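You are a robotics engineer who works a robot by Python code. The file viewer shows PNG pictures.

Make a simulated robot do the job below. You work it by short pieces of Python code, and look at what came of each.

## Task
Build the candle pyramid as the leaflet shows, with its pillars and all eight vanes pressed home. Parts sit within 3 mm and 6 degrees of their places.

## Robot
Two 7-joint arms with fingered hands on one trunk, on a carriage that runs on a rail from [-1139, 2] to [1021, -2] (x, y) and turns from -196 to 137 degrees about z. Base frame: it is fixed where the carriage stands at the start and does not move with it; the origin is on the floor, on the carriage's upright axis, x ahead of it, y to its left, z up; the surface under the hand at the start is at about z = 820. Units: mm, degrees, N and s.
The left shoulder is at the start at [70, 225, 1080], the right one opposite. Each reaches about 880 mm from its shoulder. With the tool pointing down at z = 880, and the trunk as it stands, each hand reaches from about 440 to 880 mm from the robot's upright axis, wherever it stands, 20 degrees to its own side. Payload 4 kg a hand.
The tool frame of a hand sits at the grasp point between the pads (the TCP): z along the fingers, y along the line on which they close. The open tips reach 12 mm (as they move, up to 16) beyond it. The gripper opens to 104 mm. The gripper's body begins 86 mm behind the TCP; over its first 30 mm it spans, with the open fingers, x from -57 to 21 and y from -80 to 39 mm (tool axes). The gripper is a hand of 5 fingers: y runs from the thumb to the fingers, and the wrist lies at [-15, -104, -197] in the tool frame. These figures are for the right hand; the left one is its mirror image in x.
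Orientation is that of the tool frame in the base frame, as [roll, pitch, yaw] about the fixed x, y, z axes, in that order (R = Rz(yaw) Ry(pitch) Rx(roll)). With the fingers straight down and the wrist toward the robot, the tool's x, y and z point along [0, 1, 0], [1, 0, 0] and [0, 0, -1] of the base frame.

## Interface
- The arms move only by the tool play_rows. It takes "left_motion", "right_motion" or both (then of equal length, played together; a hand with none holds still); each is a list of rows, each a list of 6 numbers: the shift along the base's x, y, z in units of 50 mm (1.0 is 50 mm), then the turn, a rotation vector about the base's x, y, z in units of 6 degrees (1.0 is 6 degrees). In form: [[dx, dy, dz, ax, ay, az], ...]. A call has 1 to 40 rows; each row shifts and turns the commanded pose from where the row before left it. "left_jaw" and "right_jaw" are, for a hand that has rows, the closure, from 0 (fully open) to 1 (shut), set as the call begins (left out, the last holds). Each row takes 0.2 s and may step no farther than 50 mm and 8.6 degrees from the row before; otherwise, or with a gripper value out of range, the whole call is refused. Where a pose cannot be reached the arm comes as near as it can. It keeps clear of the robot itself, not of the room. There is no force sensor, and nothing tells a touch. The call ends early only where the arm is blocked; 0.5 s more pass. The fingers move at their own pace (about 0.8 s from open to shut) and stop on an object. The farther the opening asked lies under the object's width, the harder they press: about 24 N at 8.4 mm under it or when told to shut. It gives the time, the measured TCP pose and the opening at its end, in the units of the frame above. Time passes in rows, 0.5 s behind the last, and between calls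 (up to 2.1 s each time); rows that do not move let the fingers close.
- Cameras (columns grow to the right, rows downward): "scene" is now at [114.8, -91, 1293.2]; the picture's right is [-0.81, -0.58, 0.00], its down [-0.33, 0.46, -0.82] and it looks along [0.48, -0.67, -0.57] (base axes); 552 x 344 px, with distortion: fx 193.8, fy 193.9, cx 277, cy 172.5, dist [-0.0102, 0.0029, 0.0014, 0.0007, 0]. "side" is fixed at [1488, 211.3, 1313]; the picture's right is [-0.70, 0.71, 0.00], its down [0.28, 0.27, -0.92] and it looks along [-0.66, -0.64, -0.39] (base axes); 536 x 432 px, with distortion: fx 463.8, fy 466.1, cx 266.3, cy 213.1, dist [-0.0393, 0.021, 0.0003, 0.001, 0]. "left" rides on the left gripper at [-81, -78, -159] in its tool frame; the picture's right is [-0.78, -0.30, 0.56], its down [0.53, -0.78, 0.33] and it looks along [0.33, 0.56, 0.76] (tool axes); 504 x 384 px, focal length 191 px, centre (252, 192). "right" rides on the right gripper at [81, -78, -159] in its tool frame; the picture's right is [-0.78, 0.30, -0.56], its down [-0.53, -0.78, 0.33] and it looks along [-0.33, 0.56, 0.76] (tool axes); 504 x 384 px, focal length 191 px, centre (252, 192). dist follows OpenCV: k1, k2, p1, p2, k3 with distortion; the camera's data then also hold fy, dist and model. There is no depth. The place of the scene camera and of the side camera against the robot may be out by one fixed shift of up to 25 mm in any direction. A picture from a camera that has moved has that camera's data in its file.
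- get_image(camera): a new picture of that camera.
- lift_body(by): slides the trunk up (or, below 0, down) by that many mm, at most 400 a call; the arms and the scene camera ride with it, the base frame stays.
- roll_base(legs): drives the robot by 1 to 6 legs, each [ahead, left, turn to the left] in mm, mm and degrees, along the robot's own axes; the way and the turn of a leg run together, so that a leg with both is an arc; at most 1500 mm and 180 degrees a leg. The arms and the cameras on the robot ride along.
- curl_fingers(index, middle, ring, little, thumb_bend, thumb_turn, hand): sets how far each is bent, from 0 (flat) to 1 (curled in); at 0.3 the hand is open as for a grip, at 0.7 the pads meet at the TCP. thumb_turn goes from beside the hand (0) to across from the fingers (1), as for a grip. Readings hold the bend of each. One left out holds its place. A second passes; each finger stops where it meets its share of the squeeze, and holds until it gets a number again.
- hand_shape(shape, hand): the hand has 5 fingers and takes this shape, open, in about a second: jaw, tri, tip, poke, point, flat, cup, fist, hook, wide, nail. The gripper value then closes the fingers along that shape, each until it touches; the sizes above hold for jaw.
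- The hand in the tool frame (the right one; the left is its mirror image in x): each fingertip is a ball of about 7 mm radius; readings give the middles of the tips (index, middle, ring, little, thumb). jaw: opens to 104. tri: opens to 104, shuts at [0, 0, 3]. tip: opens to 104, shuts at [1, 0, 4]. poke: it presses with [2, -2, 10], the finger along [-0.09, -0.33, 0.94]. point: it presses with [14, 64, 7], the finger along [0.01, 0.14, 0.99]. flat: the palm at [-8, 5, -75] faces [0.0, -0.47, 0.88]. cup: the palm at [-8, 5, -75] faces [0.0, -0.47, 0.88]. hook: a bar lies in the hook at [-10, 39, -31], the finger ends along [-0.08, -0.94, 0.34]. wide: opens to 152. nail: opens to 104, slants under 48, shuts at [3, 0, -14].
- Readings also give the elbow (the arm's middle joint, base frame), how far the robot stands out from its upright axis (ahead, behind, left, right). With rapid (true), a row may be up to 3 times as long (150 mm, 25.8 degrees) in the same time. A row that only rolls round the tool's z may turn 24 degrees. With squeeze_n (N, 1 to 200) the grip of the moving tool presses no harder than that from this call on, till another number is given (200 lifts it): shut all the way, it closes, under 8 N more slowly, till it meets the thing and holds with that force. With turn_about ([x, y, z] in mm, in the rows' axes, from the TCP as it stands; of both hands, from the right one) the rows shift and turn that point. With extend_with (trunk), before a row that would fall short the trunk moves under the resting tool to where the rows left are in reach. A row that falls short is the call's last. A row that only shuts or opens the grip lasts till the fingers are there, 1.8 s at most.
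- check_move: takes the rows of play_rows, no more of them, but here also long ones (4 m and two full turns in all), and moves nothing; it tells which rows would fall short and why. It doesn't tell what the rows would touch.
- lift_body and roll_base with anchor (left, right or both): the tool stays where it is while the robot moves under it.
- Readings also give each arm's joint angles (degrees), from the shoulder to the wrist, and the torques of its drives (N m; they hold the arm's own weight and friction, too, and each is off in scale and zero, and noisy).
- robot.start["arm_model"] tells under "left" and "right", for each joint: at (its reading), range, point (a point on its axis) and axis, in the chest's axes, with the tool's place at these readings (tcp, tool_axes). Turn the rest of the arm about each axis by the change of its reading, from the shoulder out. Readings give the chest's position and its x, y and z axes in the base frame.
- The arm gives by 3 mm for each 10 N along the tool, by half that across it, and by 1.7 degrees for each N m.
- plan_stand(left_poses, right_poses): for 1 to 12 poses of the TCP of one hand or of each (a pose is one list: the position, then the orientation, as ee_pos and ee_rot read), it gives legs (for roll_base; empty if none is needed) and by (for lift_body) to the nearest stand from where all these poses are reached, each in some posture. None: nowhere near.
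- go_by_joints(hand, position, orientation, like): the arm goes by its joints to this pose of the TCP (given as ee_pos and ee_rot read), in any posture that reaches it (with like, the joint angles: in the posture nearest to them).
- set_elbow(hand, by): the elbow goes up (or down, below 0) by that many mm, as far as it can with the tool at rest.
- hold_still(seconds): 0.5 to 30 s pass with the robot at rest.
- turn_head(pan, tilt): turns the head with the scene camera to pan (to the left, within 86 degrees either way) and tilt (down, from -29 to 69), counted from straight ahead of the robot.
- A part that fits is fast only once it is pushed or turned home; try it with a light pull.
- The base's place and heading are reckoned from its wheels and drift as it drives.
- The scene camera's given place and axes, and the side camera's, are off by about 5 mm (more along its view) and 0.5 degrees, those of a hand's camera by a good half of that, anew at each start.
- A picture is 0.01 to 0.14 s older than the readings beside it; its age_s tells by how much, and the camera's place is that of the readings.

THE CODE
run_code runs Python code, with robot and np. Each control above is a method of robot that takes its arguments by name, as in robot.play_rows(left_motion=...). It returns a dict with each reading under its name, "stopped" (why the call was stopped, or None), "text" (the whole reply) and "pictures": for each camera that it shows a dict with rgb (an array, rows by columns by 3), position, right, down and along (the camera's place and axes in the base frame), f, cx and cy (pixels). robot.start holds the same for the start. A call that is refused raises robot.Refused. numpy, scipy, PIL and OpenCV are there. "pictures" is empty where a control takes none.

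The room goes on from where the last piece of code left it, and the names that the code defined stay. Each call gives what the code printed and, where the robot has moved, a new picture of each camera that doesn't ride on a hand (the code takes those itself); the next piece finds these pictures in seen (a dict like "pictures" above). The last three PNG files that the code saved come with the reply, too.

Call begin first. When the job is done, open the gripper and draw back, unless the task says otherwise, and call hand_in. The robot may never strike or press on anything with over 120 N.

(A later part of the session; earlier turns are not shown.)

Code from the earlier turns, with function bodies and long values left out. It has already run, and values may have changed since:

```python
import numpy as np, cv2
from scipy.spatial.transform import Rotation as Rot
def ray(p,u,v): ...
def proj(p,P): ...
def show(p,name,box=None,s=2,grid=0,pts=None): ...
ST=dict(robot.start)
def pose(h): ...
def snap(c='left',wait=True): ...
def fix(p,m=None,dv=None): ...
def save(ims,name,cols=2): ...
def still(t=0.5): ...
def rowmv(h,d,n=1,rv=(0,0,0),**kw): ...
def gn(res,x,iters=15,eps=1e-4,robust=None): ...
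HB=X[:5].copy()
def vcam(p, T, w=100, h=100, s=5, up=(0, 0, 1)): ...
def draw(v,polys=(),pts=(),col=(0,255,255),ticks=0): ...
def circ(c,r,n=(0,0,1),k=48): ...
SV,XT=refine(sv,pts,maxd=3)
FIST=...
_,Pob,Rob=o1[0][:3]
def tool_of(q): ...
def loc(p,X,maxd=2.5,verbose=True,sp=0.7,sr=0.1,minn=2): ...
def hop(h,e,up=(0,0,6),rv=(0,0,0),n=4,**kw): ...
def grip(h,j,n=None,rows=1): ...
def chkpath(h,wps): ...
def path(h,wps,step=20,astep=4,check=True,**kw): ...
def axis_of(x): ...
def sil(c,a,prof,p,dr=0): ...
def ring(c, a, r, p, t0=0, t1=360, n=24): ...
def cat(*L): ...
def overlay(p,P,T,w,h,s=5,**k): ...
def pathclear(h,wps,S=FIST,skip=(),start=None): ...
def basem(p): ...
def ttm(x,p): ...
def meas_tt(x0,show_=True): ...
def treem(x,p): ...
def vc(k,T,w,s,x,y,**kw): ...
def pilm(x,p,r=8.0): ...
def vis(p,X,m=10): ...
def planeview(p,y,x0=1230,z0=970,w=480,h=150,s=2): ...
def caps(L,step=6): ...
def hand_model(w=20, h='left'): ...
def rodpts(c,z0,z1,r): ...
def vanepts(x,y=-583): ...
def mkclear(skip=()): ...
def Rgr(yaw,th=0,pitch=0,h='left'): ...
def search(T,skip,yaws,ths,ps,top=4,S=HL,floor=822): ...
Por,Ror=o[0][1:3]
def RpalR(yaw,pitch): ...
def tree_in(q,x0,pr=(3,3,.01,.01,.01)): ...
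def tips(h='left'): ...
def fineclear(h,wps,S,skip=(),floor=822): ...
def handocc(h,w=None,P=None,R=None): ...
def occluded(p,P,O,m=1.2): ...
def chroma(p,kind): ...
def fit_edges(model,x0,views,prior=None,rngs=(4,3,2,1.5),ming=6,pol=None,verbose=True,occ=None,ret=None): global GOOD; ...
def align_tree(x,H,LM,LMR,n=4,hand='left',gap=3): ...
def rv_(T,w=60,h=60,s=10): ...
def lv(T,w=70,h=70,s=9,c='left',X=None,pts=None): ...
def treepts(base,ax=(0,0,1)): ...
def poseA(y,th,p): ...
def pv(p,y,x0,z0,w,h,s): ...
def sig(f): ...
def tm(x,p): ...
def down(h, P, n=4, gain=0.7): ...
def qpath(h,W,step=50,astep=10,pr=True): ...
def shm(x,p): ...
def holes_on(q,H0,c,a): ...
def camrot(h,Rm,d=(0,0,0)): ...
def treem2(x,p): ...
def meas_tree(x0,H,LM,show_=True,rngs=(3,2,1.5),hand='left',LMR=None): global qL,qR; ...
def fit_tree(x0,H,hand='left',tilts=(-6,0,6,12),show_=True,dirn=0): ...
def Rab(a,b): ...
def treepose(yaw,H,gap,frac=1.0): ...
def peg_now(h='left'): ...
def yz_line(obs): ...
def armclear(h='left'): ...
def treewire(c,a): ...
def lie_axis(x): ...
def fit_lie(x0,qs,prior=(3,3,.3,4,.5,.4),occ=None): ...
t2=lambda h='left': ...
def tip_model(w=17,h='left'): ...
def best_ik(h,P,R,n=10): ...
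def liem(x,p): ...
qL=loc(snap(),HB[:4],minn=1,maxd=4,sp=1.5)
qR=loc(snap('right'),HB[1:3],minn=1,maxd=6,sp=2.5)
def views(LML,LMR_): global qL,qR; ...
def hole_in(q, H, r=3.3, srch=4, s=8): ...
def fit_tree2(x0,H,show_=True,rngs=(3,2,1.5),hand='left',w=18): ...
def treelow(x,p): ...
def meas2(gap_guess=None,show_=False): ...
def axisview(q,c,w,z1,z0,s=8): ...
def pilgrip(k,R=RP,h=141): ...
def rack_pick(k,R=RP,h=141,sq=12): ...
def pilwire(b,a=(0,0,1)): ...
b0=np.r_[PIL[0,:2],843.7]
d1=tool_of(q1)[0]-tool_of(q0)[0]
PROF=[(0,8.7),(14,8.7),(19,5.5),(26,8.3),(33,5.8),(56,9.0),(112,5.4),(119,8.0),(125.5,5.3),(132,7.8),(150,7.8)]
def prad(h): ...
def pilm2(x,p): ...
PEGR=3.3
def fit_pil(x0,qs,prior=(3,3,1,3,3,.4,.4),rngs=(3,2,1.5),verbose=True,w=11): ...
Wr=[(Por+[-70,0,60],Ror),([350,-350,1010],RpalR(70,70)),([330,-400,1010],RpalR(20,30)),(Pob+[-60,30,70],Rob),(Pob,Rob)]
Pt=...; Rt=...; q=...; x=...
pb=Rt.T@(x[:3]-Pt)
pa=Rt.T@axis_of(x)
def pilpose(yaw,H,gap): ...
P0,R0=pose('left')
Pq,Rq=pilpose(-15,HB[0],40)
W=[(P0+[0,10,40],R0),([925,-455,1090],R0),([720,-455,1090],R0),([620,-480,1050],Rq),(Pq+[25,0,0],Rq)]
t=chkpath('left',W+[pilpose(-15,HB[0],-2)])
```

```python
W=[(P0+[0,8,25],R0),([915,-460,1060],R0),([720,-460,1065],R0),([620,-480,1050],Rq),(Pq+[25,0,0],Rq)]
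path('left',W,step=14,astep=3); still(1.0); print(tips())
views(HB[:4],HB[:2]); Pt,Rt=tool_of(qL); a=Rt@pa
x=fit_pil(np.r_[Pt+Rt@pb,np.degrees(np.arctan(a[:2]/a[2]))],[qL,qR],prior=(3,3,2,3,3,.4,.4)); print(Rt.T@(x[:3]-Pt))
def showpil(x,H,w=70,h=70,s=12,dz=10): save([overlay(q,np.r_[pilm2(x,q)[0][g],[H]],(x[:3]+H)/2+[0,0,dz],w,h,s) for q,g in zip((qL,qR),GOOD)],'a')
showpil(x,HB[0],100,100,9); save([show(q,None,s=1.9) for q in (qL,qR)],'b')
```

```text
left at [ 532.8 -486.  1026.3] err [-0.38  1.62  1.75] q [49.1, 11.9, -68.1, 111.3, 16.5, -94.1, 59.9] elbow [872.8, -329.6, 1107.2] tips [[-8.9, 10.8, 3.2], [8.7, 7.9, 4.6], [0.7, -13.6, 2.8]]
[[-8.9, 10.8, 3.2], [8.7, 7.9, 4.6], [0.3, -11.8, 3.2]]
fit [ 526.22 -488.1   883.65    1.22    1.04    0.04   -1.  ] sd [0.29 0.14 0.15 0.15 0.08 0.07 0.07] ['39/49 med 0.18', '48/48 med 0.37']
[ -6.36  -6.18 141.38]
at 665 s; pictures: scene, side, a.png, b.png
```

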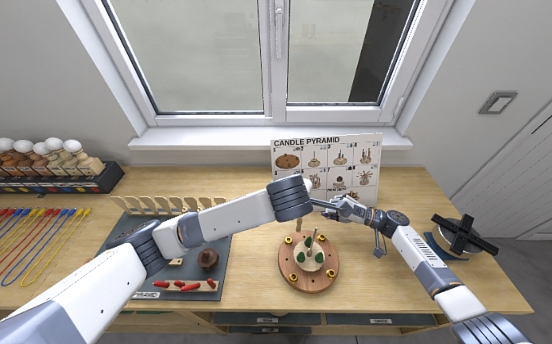

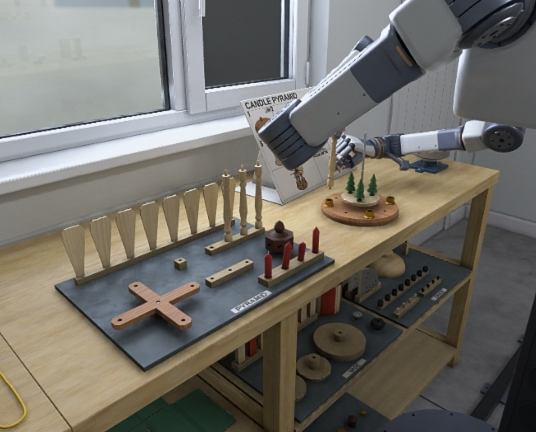

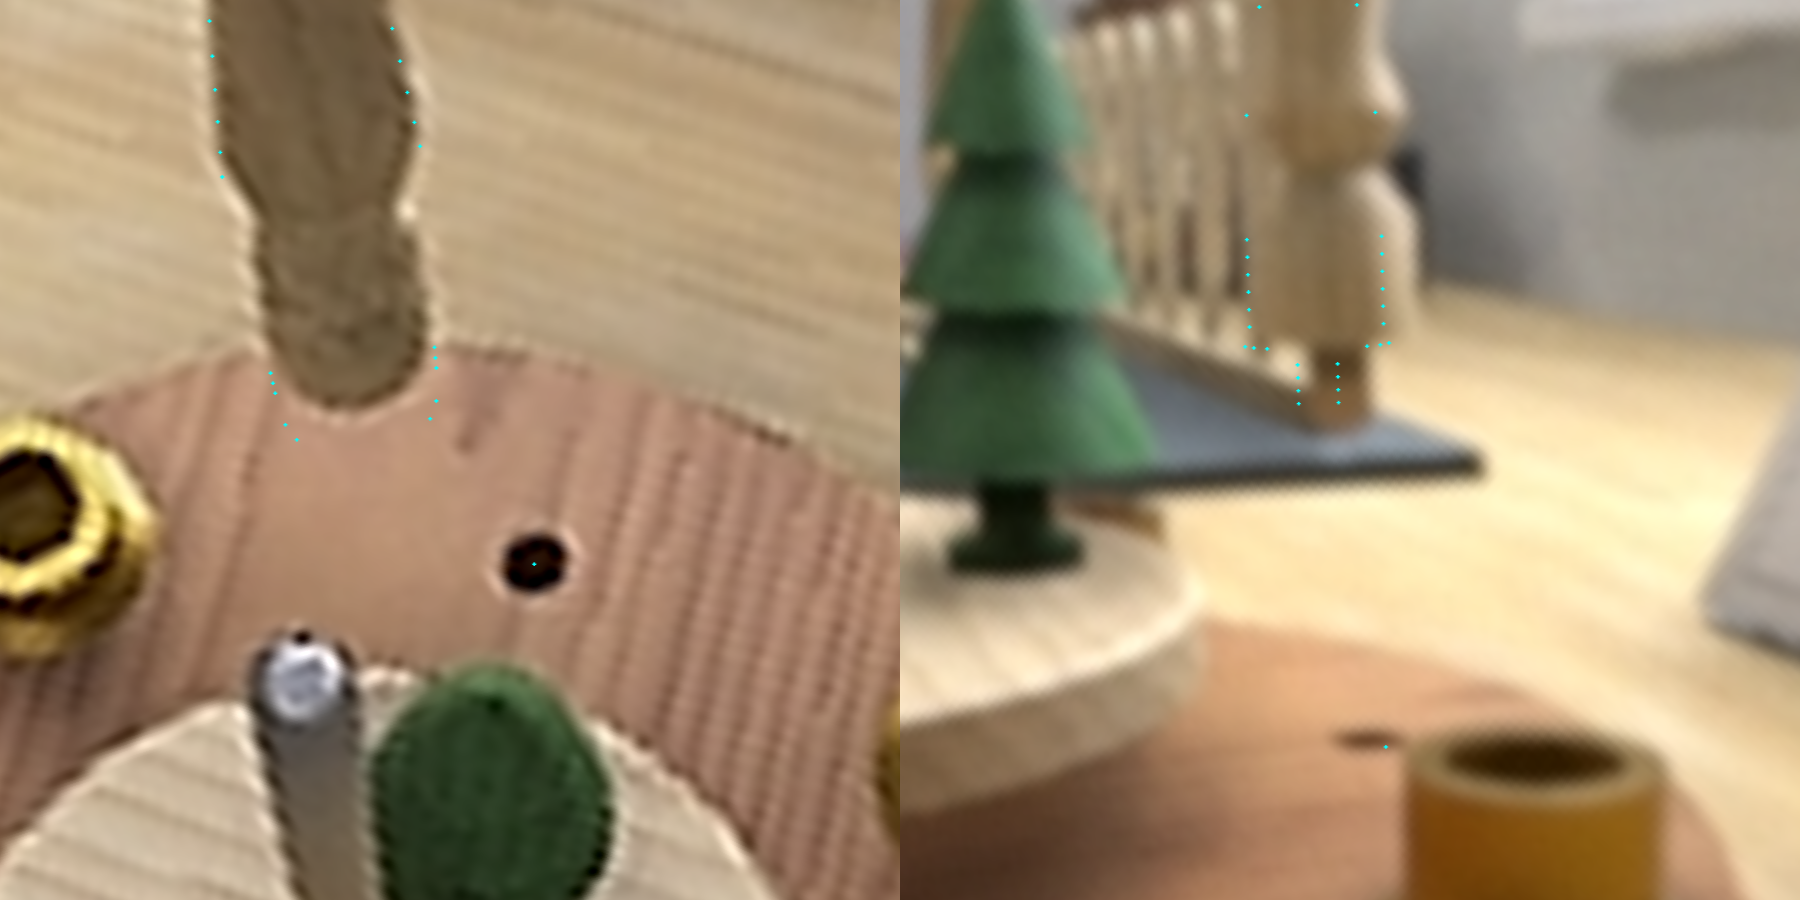

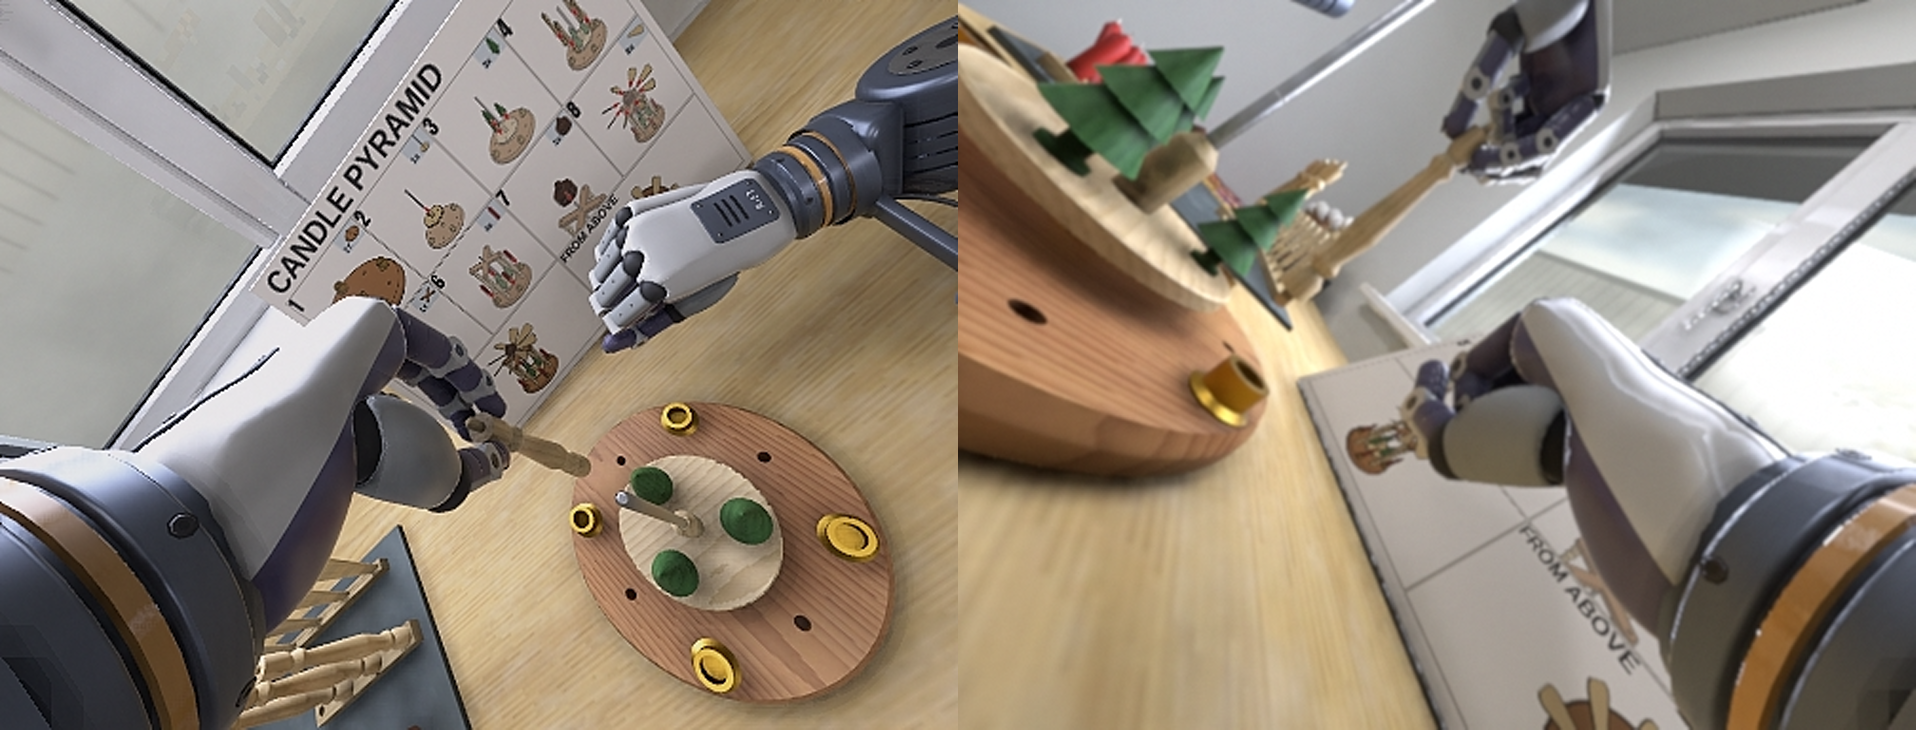

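```python
def loc2(p,X,sp=2.5,sr=0.15,srch=4,r=3.9,dv0=None,verbose=False):
    q=fix(p,dv=dv0); UV=[]; X=np.atleast_2d(X)
    for h in X:
        v,u_,w_=hole_in(q,h,r,srch); o,d=ray(v,u_,w_); UV.append(proj(q,o+d*200)[0])
    UV=np.array(UV); d0=np.zeros(6) if dv0 is None else dv0
    d,rr,sd=gn(lambda d: np.r_[(proj(fix(p,dv=d),X)-UV).ravel()/0.2,d[:3]/sp,d[3:]/sr],d0.copy(),robust=2)
    if verbose: print('loc2 dv',d,'res',np.linalg.norm(rr[:-6].reshape(-1,2),axis=1)*0.2)
    q=fix(p,dv=d); q['dv']=d; return q
def escore(model,x,p,occ=None,clip=25):
    if '_g' not in p:
        f=cv2.GaussianBlur(p['rgb'].astype(np.float32),(0,0),0.6); p['_g']=(cv2.Sobel(f,cv2.CV_32F,1,0)/8,cv2.Sobel(f,cv2.CV_32F,0,1)/8)
    P,Po,Pt=model(x,p); uv=proj(p,P); tn=proj(p,Pt)-uv; n=np.c_[-tn[:,1],tn[:,0]]; n/=np.linalg.norm(n,axis=1)[:,None]+1e-12
    m=uv.astype(np.float32)[None]; gx=cv2.remap(p['_g'][0],m,None,cv2.INTER_LINEAR)[0]; gy=cv2.remap(p['_g'][1],m,None,cv2.INTER_LINEAR)[0]
    g=np.linalg.norm(gx*n[:,:1]+gy*n[:,1:],axis=1); return np.sqrt(np.minimum(g,clip*2)).sum()
def coarse_pil(x0,qs,rg=8,st=1.0):
    top=x0[:3]+axis_of(x0)*141; best=(-1,None)
    for dx in np.arange(-rg,rg+.1,st):
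        for dy in np.arange(-rg,rg+.1,st):
            b=x0[:3]+[dx,dy,0]; a=top-b; y=np.r_[b,np.degrees(np.arctan(a[:2]/a[2])),0,0]; s=sum(escore(pilm2,y,q) for q in qs)
            if s>best[0]: best=(s,y)
    return best[1]
qR=loc2(qR['raw'],HB[:2],verbose=True); DVR=qR['dv']
PEGR=3.2
a=Rt@pa; x=coarse_pil(np.r_[Pt+Rt@pb,np.degrees(np.arctan(a[:2]/a[2]))],[qL,qR]); print(x)
x=fit_pil(x,[qL,qR],prior=(3,3,2,3,3,.4,.4),rngs=(1.5,1.2)); print(Rt.T@(x[:3]-Pt)); showpil(x,HB[0],100,100,9)
```

```text
loc2 dv [ 0.75 -1.1   2.42  0.02  0.02 -0.05] res [0.06 0.03]
[ 529.8  -494.34  882.13   -0.12    2.5     0.      0.  ]
fit [ 529.39 -494.09  882.8     0.18    2.97    0.06   -0.18] sd [0.15 0.11 0.15 0.09 0.07 0.06 0.08] ['45/49 med 0.07', '47/48 med 0.68']
[ -1.77  -1.27 142.56]
at 665 s; pictures: a.png
```

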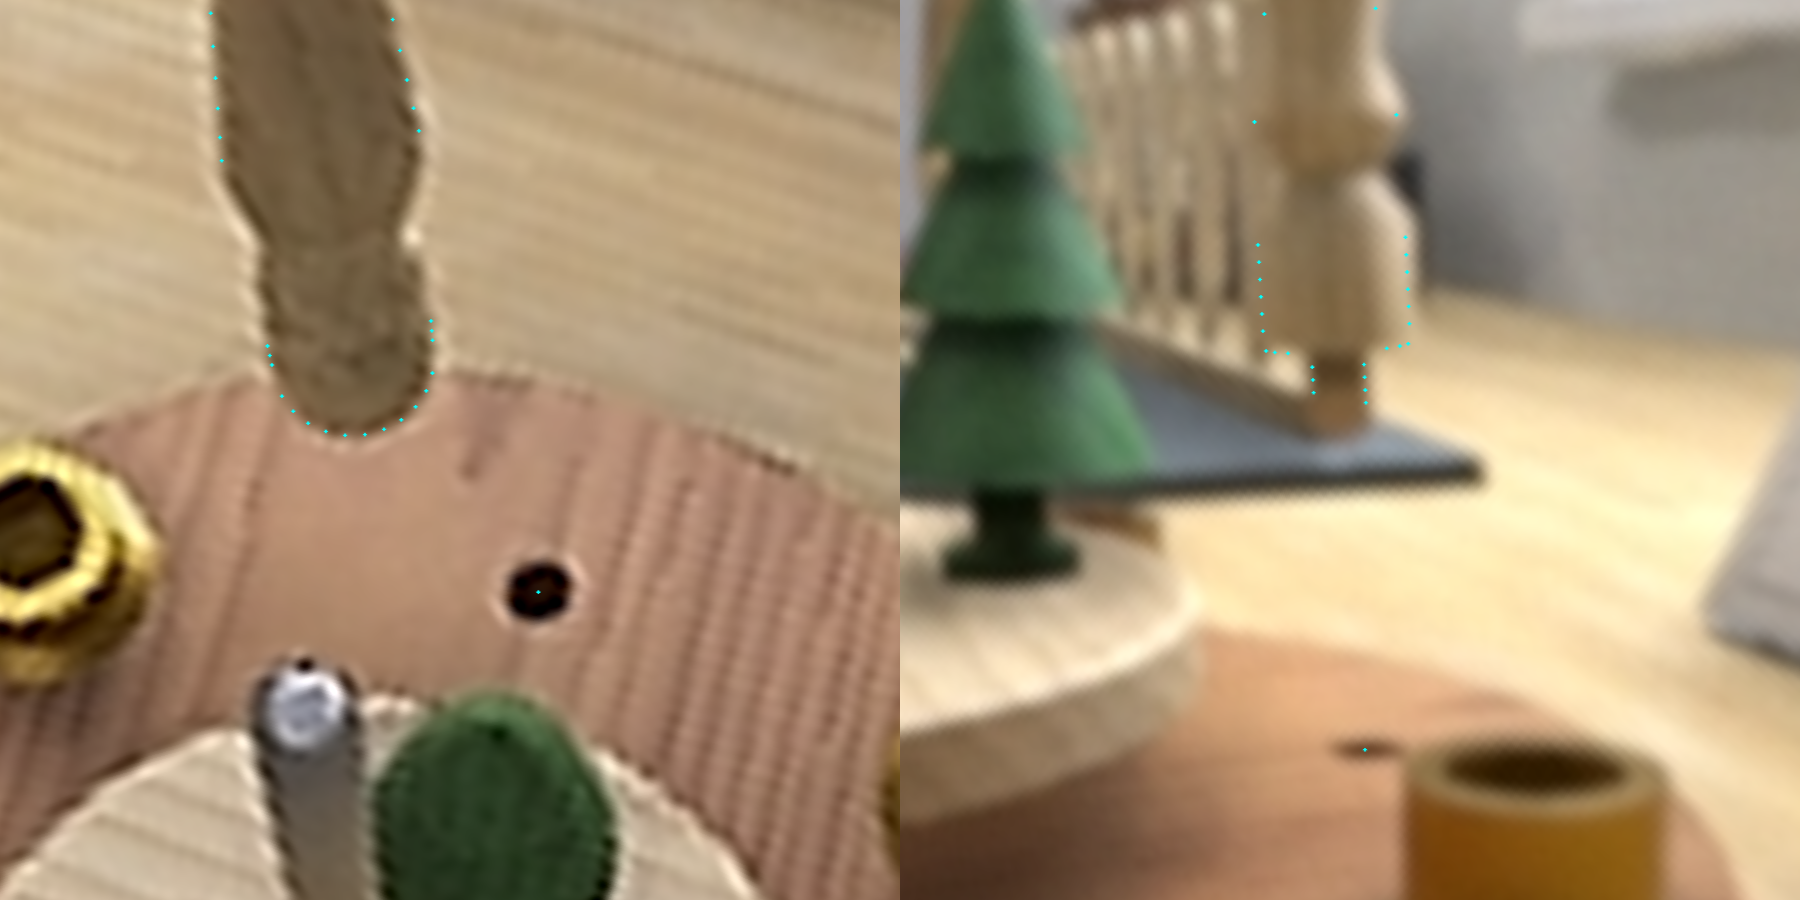

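```python
def pil_meas(H,LML,useR=True,rg=4,show_=False):
    global qL,qR,pb,pa
    qL=loc(snap(),LML,minn=1,maxd=3,sp=1.5,verbose=False); qs=[qL]
    if useR: qR=fix(snap('right'),dv=DVR); qs.append(qR)
    Pt,Rt=tool_of(qL); a=Rt@pa
    x=coarse_pil(np.r_[Pt+Rt@pb,np.degrees(np.arctan(a[:2]/a[2]))],[qL],rg=rg)
    x=fit_pil(x,[qL],prior=(3,3,.15,3,3,.4,.4),rngs=(1.5,1.2),verbose=False); gd=GOOD[0]
    pb=Rt.T@(x[:3]-Pt); pa=Rt.T@axis_of(x); tip=x[:3]-9*axis_of(x)
    print('tip - hole',(tip-H).round(2),'tilt',x[3:5].round(2),'in tool',pb.round(1),'n',gd.sum())
    if show_: save([overlay(q,np.r_[pilm2(x,q)[0],[H]],(x[:3]+H)/2+[0,0,8],60,60,14) for q in qs],'a')
    return x,tip
def pil_align(H,LML,useR=True,gap=3.0,n=5):
    x,tip=pil_meas(H,LML,useR,rg=7)
    for i in range(n):
        e=tip-H-[0,0,gap]
        if np.linalg.norm(e[:2])<0.45 and abs(e[2])<2.5: break
        if np.linalg.norm(x[3:5])>1.2:
            Rm=Rab(axis_of(x),[0,0,1]); P=pose('left')[0]; d=(tip+Rm@(P-tip))-P-e
            hop('left',d,up=(0,0,6),rv=np.degrees(Rot.from_matrix(Rm).as_rotvec()))
        else: hop('left',-e*[.8,.8,.8],up=(0,0,5))
        still(); x,tip=pil_meas(H,LML,useR)
    return pil_meas(H,LML,useR,show_=True)
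pb=Rt.T@(x[:3]-Pt); pa=Rt.T@axis_of(x)
off=pose('left')[0]-Pt; P,R=pilpose(-15,HB[0],19)
path('left',[(P+off+[0,0,12],R),(P+off,R)],step=6,astep=1.5); still(1.0)
x,tip=pil_align(HB[0],HB[1:4])
```

```text
left at [ 506.5 -488.5 1003.6] err [-1.78 -0.38 -0.52] q [48.2, 7.8, -68.5, 104.4, 17.4, -92.0, 59.2] elbow [848.3, -326.5, 1099.4] tips [[-8.9, 10.8, 3.2], [8.7, 7.9, 4.6], [0.3, -11.8, 3.2]]
tip - hole [-3.89  3.88  9.74] tilt [ 0.98 -1.25] in tool [ -4.9  -2.8 142.6] n 48
tip - hole [0.34 0.43 4.08] tilt [-0.04 -0.17] in tool [ -5.1  -2.9 142.6] n 46
tip - hole [1.12 0.03 3.33] tilt [-0.01 -0.19] in tool [ -5.2  -3.  142.6] n 47
tip - hole [-0.1  -0.16  2.74] tilt [ 0.12 -0.17] in tool [ -5.2  -2.9 142.6] n 47
tip - hole [-0.07 -0.18  2.74] tilt [ 0.09 -0.15] in tool [ -5.2  -2.9 142.6] n 47
at 674 s; pictures: scene, side, a.png
```

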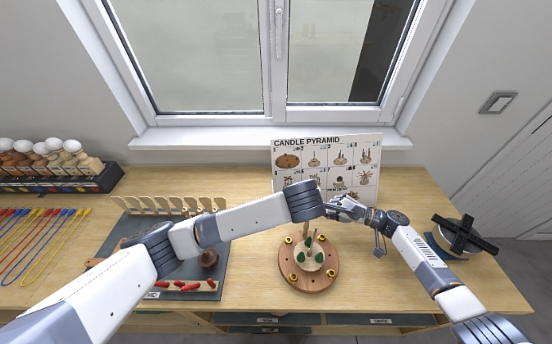

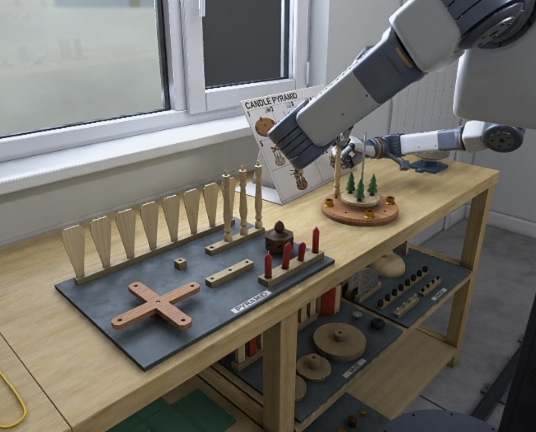

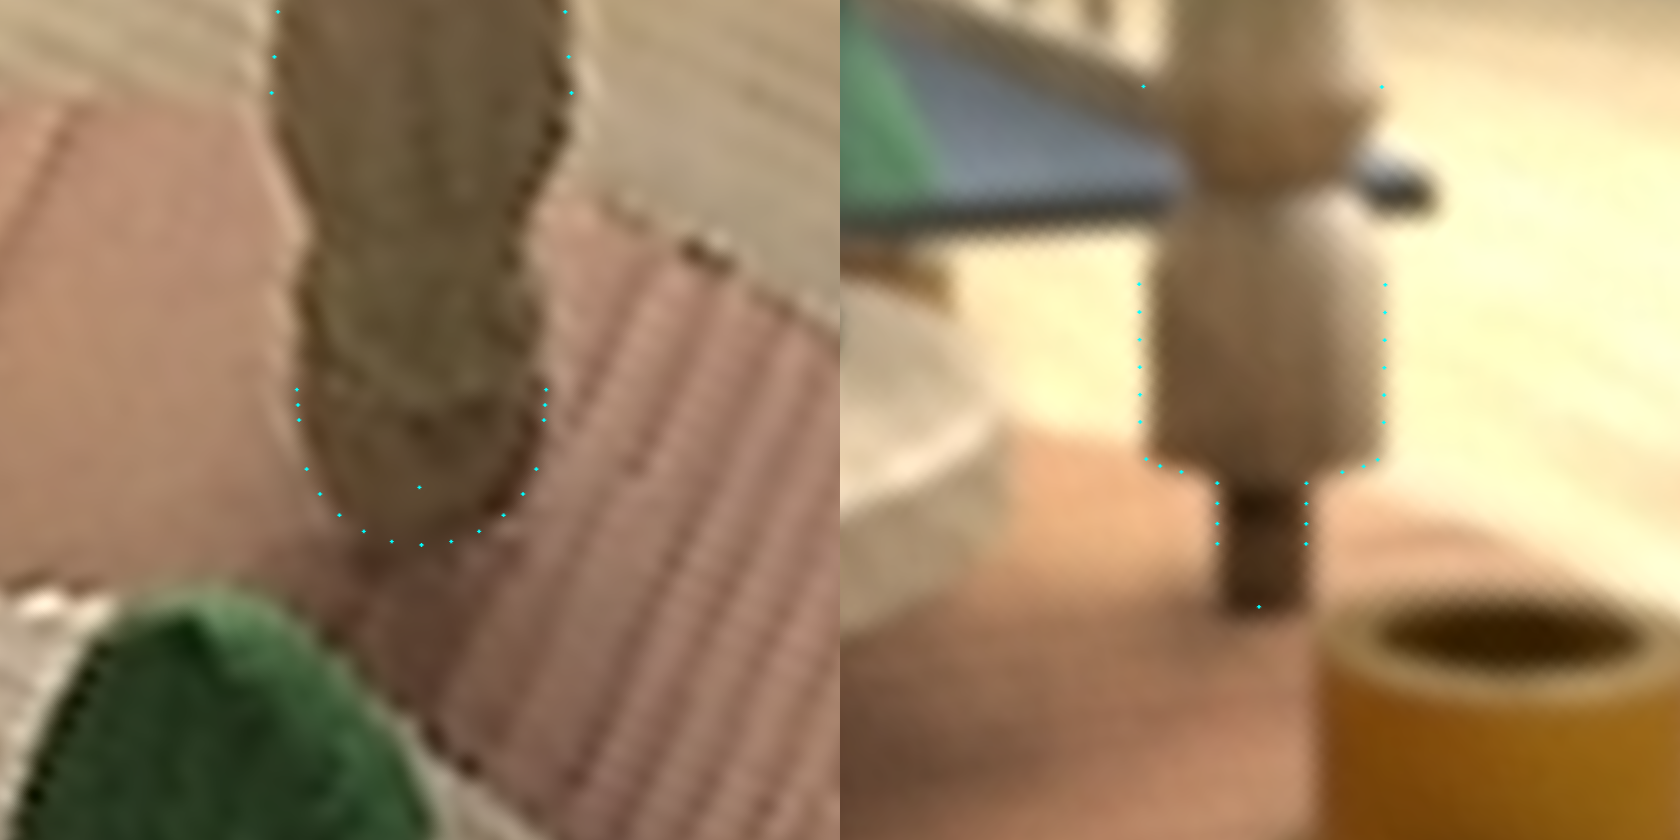

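```python
def rview(H,w=40,h=40,s=14,z=(0,1,2,3,4,6,8,10,12)):
    q=fix(snap('right'),dv=DVR); v=vcam(q,H+[0,0,10],w,h,s); d=H-q['position']; d[2]=0; d/=np.linalg.norm(d); sdv=np.cross(d,[0,0,1])
    return draw(v,[np.array([H+sdv*sg*9.5+[0,0,k],H+sdv*sg*(13 if k%2==0 else 11.5)+[0,0,k]]) for k in z for sg in(1,-1)]+[ring(H,np.array([0,0,1.]),8.7,q,-90,90)[0]])
Pb=pose('left')[0]; ims=[]
for d in (5,4,3):
    rowmv('left',[0,0,-d],n=5); still(); print(pose('left')[0]-Pb,tips()); ims.append(rview(HB[0]))
save(ims,'a',3)
```

```text
[-0.2 -1.  -3.4] [[-8.2, 8.9, 4.1], [8.7, 7.9, 4.6], [-1.1, -10.7, 3.4]]
[ 0.3  0.1 -8.3] [[-8.7, 9.1, 3.6], [8.9, 6.8, 2.5], [1.0, -9.2, 2.8]]
[  0.6  -0.8 -10.6] [[-9.4, 7.8, 4.7], [9.1, 4.8, 4.4], [0.4, -9.4, 1.7]]
at 680 s; pictures: scene, side, a.png
```

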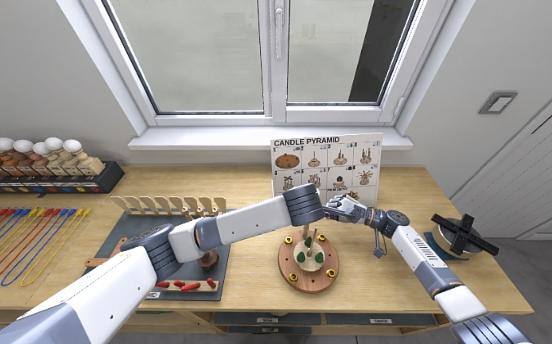

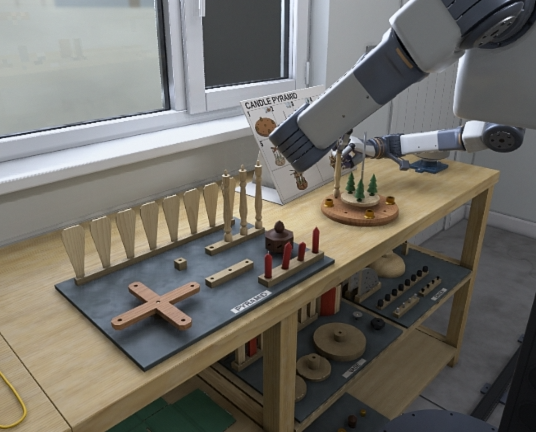

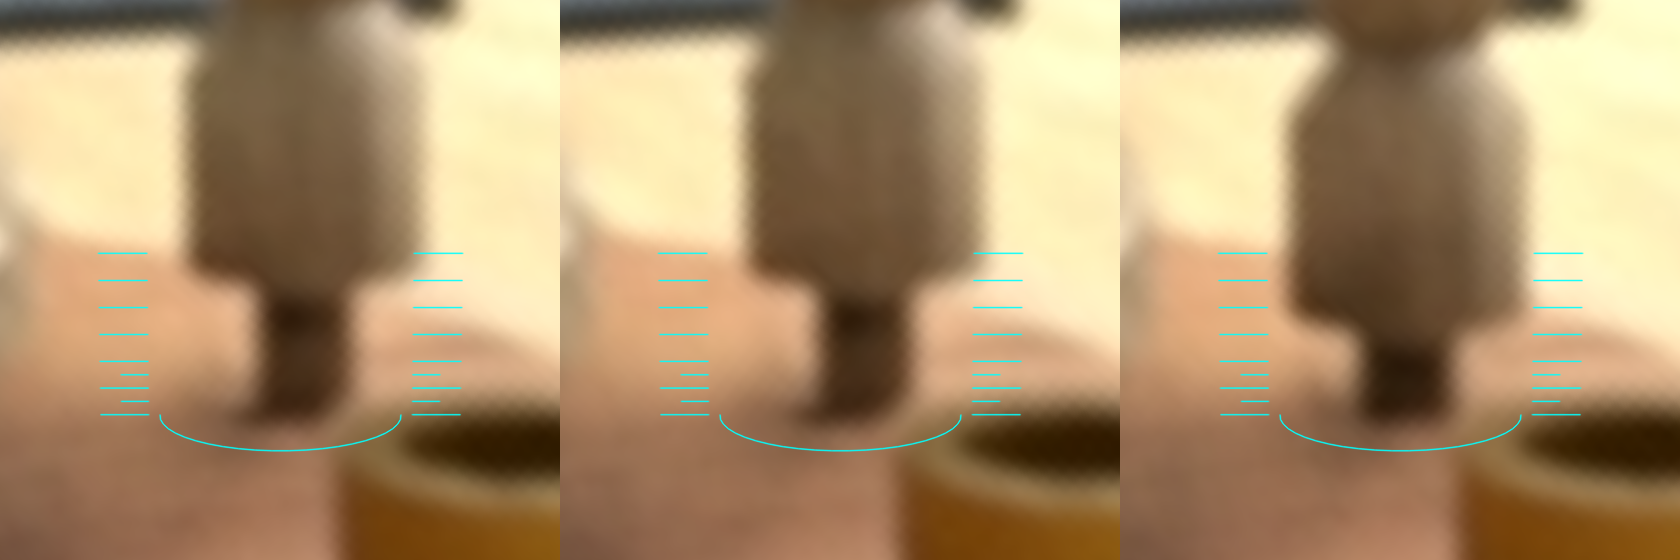

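```python
ims=[]
for d in (3,3,3):
    rowmv('left',[0,0,-d],n=4); still(); print(pose('left')[0]-Pb,tips()); ims.append(rview(HB[0]))
save(ims,'a',3)
qL=loc(snap(),HB[1:4],verbose=False); save([draw(vcam(qL,HB[0]+[0,0,110],110,130,7),pilwire(HB[0]))],'b')
```

```text
[  0.    0.9 -15. ] [[-9.4, 7.8, 4.7], [9.1, 4.8, 4.4], [-0.6, -9.4, 2.4]]
[  1.7  -0.7 -17.5] [[-8.7, 8.3, 3.8], [9.1, 4.8, 4.4], [-0.3, -8.8, 3.5]]
[ -0.4   0.4 -19.8] [[-8.7, 8.3, 3.8], [9.1, 4.8, 4.4], [0.7, -9.2, 3.4]]
at 684 s; pictures: scene, side, a.png, b.png
```

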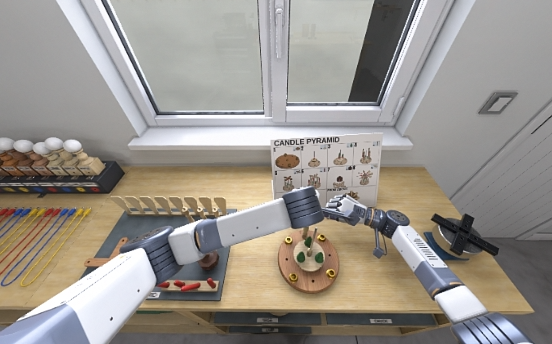

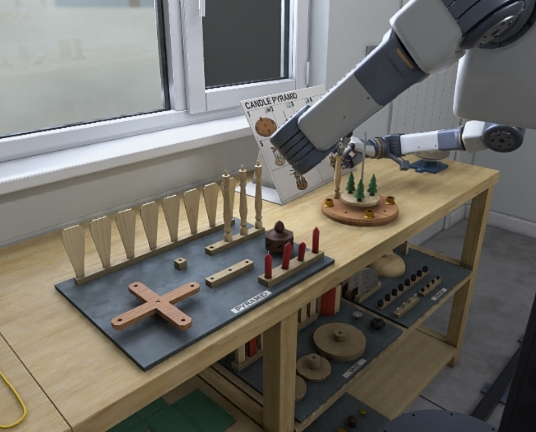

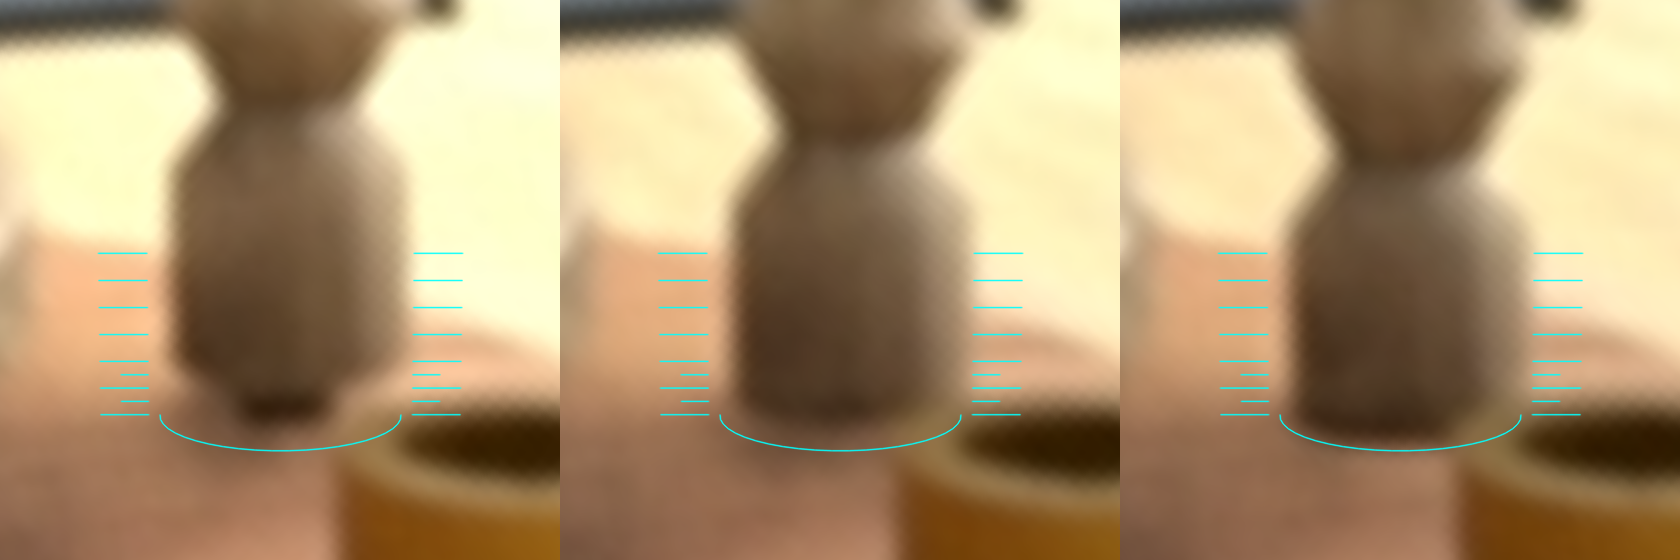

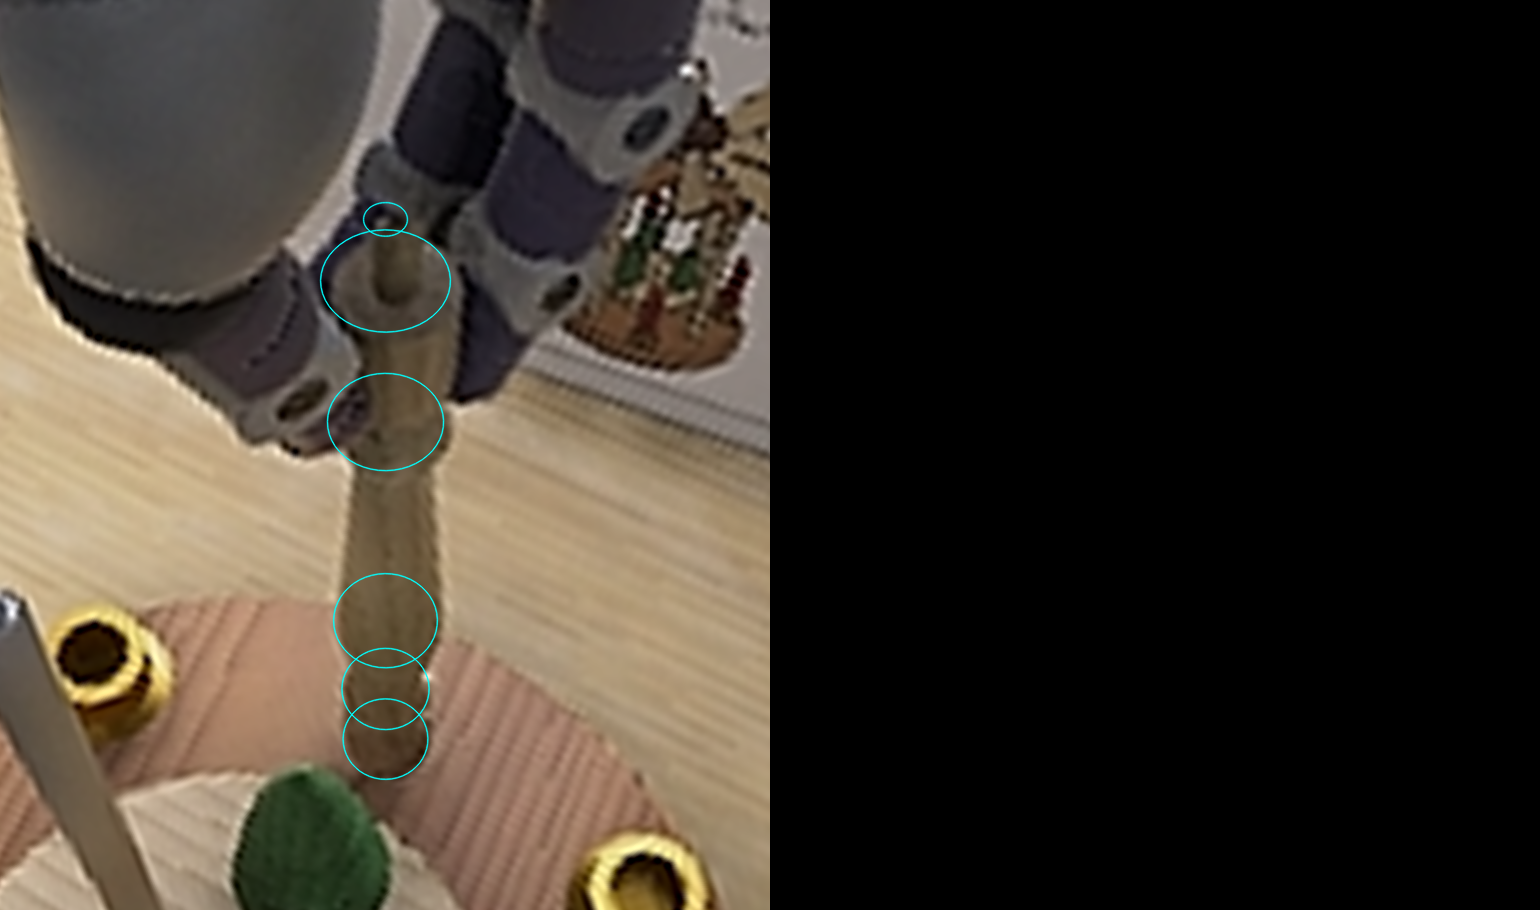

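```python
ims=[rview(HB[0])]
grip('left',1.0,2); still()
rowmv('left',[0,0,4],n=4); still(); print(pose('left')[0]-Pb,tips()); ims.append(rview(HB[0]))
rowmv('left',[0,0,-4],n=4); still(); print(pose('left')[0]-Pb,tips()); ims.append(rview(HB[0]))
save(ims,'a',3)
```

```text
gap 2.8 tips [[-8.7, 8.3, 3.8], [9.1, 4.8, 4.4], [24.8, -5.5, -62.0], [36.2, -7.1, -67.5], [0.3, -9.9, 3.4]]
[  0.    0.  -16.9] [[-8.7, 8.3, 3.8], [8.6, 4.4, 4.2], [0.3, -9.9, 3.4]]
[ -0.5   0.1 -20.5] [[-8.7, 8.3, 3.8], [8.6, 4.4, 4.2], [0.3, -9.9, 3.4]]
at 689 s; pictures: scene, side, a.png
```

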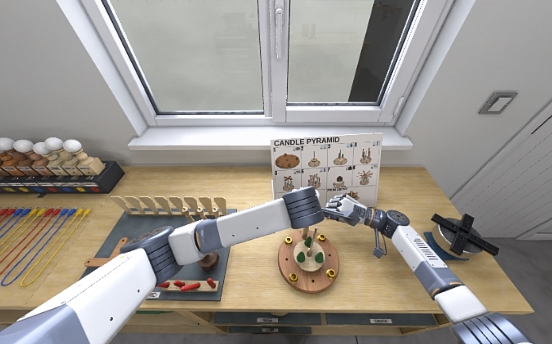

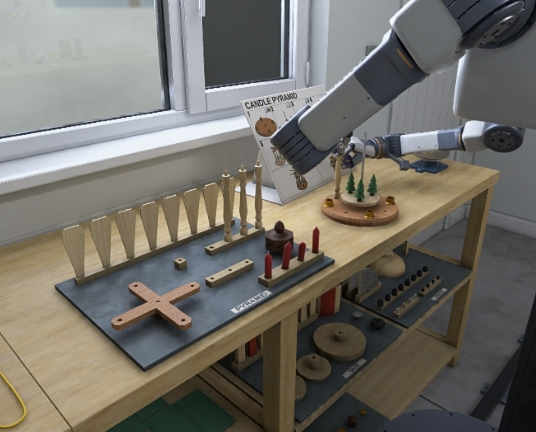

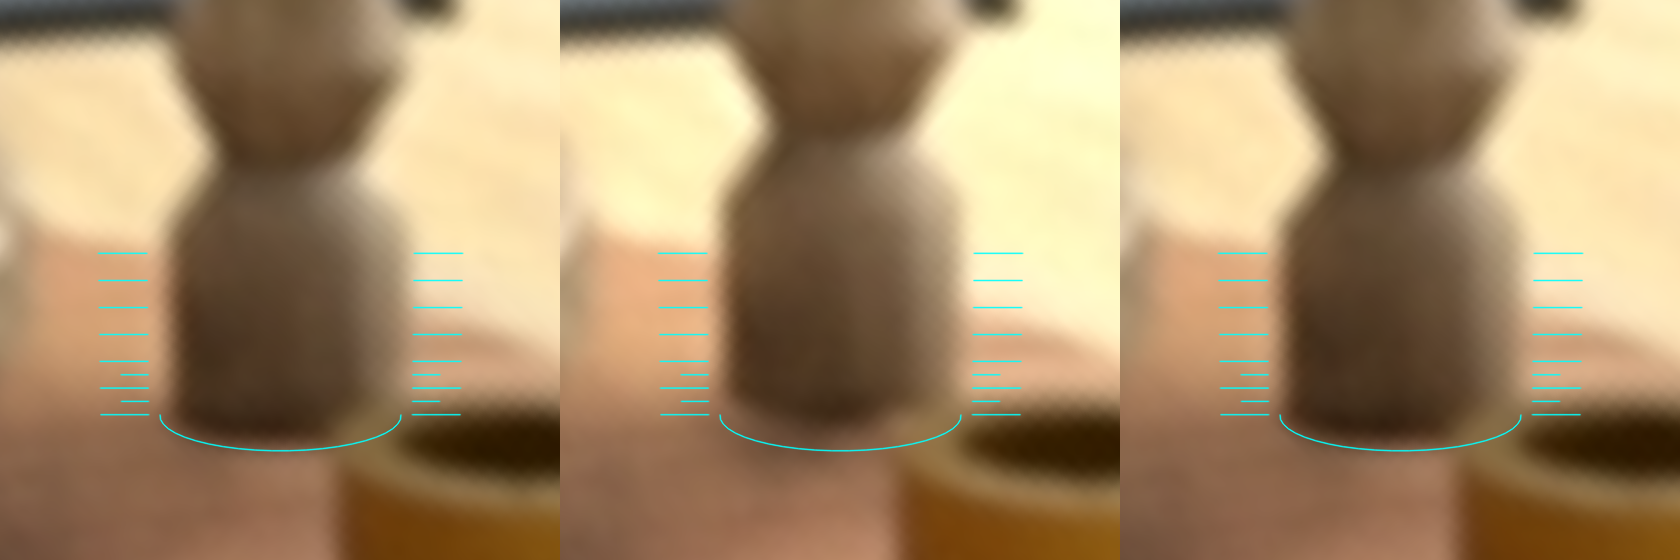

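```python
grip('left',0.72,200); still()
qL=loc(snap(),HB[1:4],verbose=False); Pt,Rt=tool_of(qL)
def top_xy(q,b,prior=(2,2,.3,.01,.01)):
    x=fit_edges(lambda x,p: cat(ring(x[:3],np.array([0,0,1.]),7.9,p,0,340,18)),np.r_[b[:2],b[2]+150,0,0],[q],prior=prior,rngs=(4,3,2),pol=(-1,-1,-1),occ=handocc('left',None,*tool_of(q)),verbose=False); return x[:3]
tp=top_xy(qL,HB[0]); print('top',tp-HB[0])
im0=draw(vcam(qL,tp,80,80,7),[circ(tp,7.9)])
Pg=np.r_[HB[0][:2],841.5+141]-Rt@[-0.5,0,3.4]; print('move',Pg-Pt)
rowmv('left',Pg-Pt+[0,0,4],n=4); rowmv('left',[0,0,-4],n=3)
grip('left',1.0,22); still(); Pb=pose('left')[0]; ims=[]
for i in range(4):
    rowmv('left',[0,0,-2],n=2); print(2*i+2,pose('left')[0]-Pb,tips(),ST['left_joint torques']); ims.append(rview(HB[0],s=12))
qL=loc(snap(),HB[1:4],verbose=False)
save(ims+[im0,draw(vcam(qL,tp,80,80,7),[circ(np.r_[HB[0][:2],991.5],7.9)])],'a',3)
```

```text
gap 28.3 tips [[-8.7, 22.1, 4.4], [9.4, 22.1, 3.3], [25.8, -7.4, -55.6], [36.4, -7.7, -62.7], [-0.4, -23.1, 3.5]]
top [  1.48  -0.38 150.05]
move [-2.87  0.28 10.58]
gap 6.5 tips [[-9.3, 9.9, 4.0], [9.7, 10.1, 4.2], [25.2, -6.6, -58.2], [35.9, -8.3, -63.8], [0.9, -11.2, 2.9]]
2 [0.9 0.1 0.3] [[-7.8, 8.9, 5.0], [7.1, 9.5, 3.6], [0.9, -11.2, 2.9]] [15.01, -3.73, 3.07, 4.07, -0.65, 0.43, 0.39]
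4 [ 0.7 -0.2  0.2] [[-7.8, 8.9, 5.0], [8.6, 10.5, 3.3], [0.9, -11.2, 2.9]] [14.55, -3.35, 2.44, 2.31, -0.79, 0.51, 0.32]
6 [ 0.6 -0.3  0. ] [[-7.8, 8.9, 5.0], [8.6, 10.5, 3.3], [0.9, -11.2, 2.9]] [12.15, -2.85, 1.29, 0.85, -0.01, 0.36, 0.38]
8 [ 0.1 -0.4 -0.6] [[-9.6, 8.9, 3.8], [8.6, 10.5, 3.3], [-0.2, -12.4, 2.3]] [10.6, -2.43, 0.63, -0.06, 0.62, 0.29, 0.35]
at 697 s; pictures: scene, side, a.png
```

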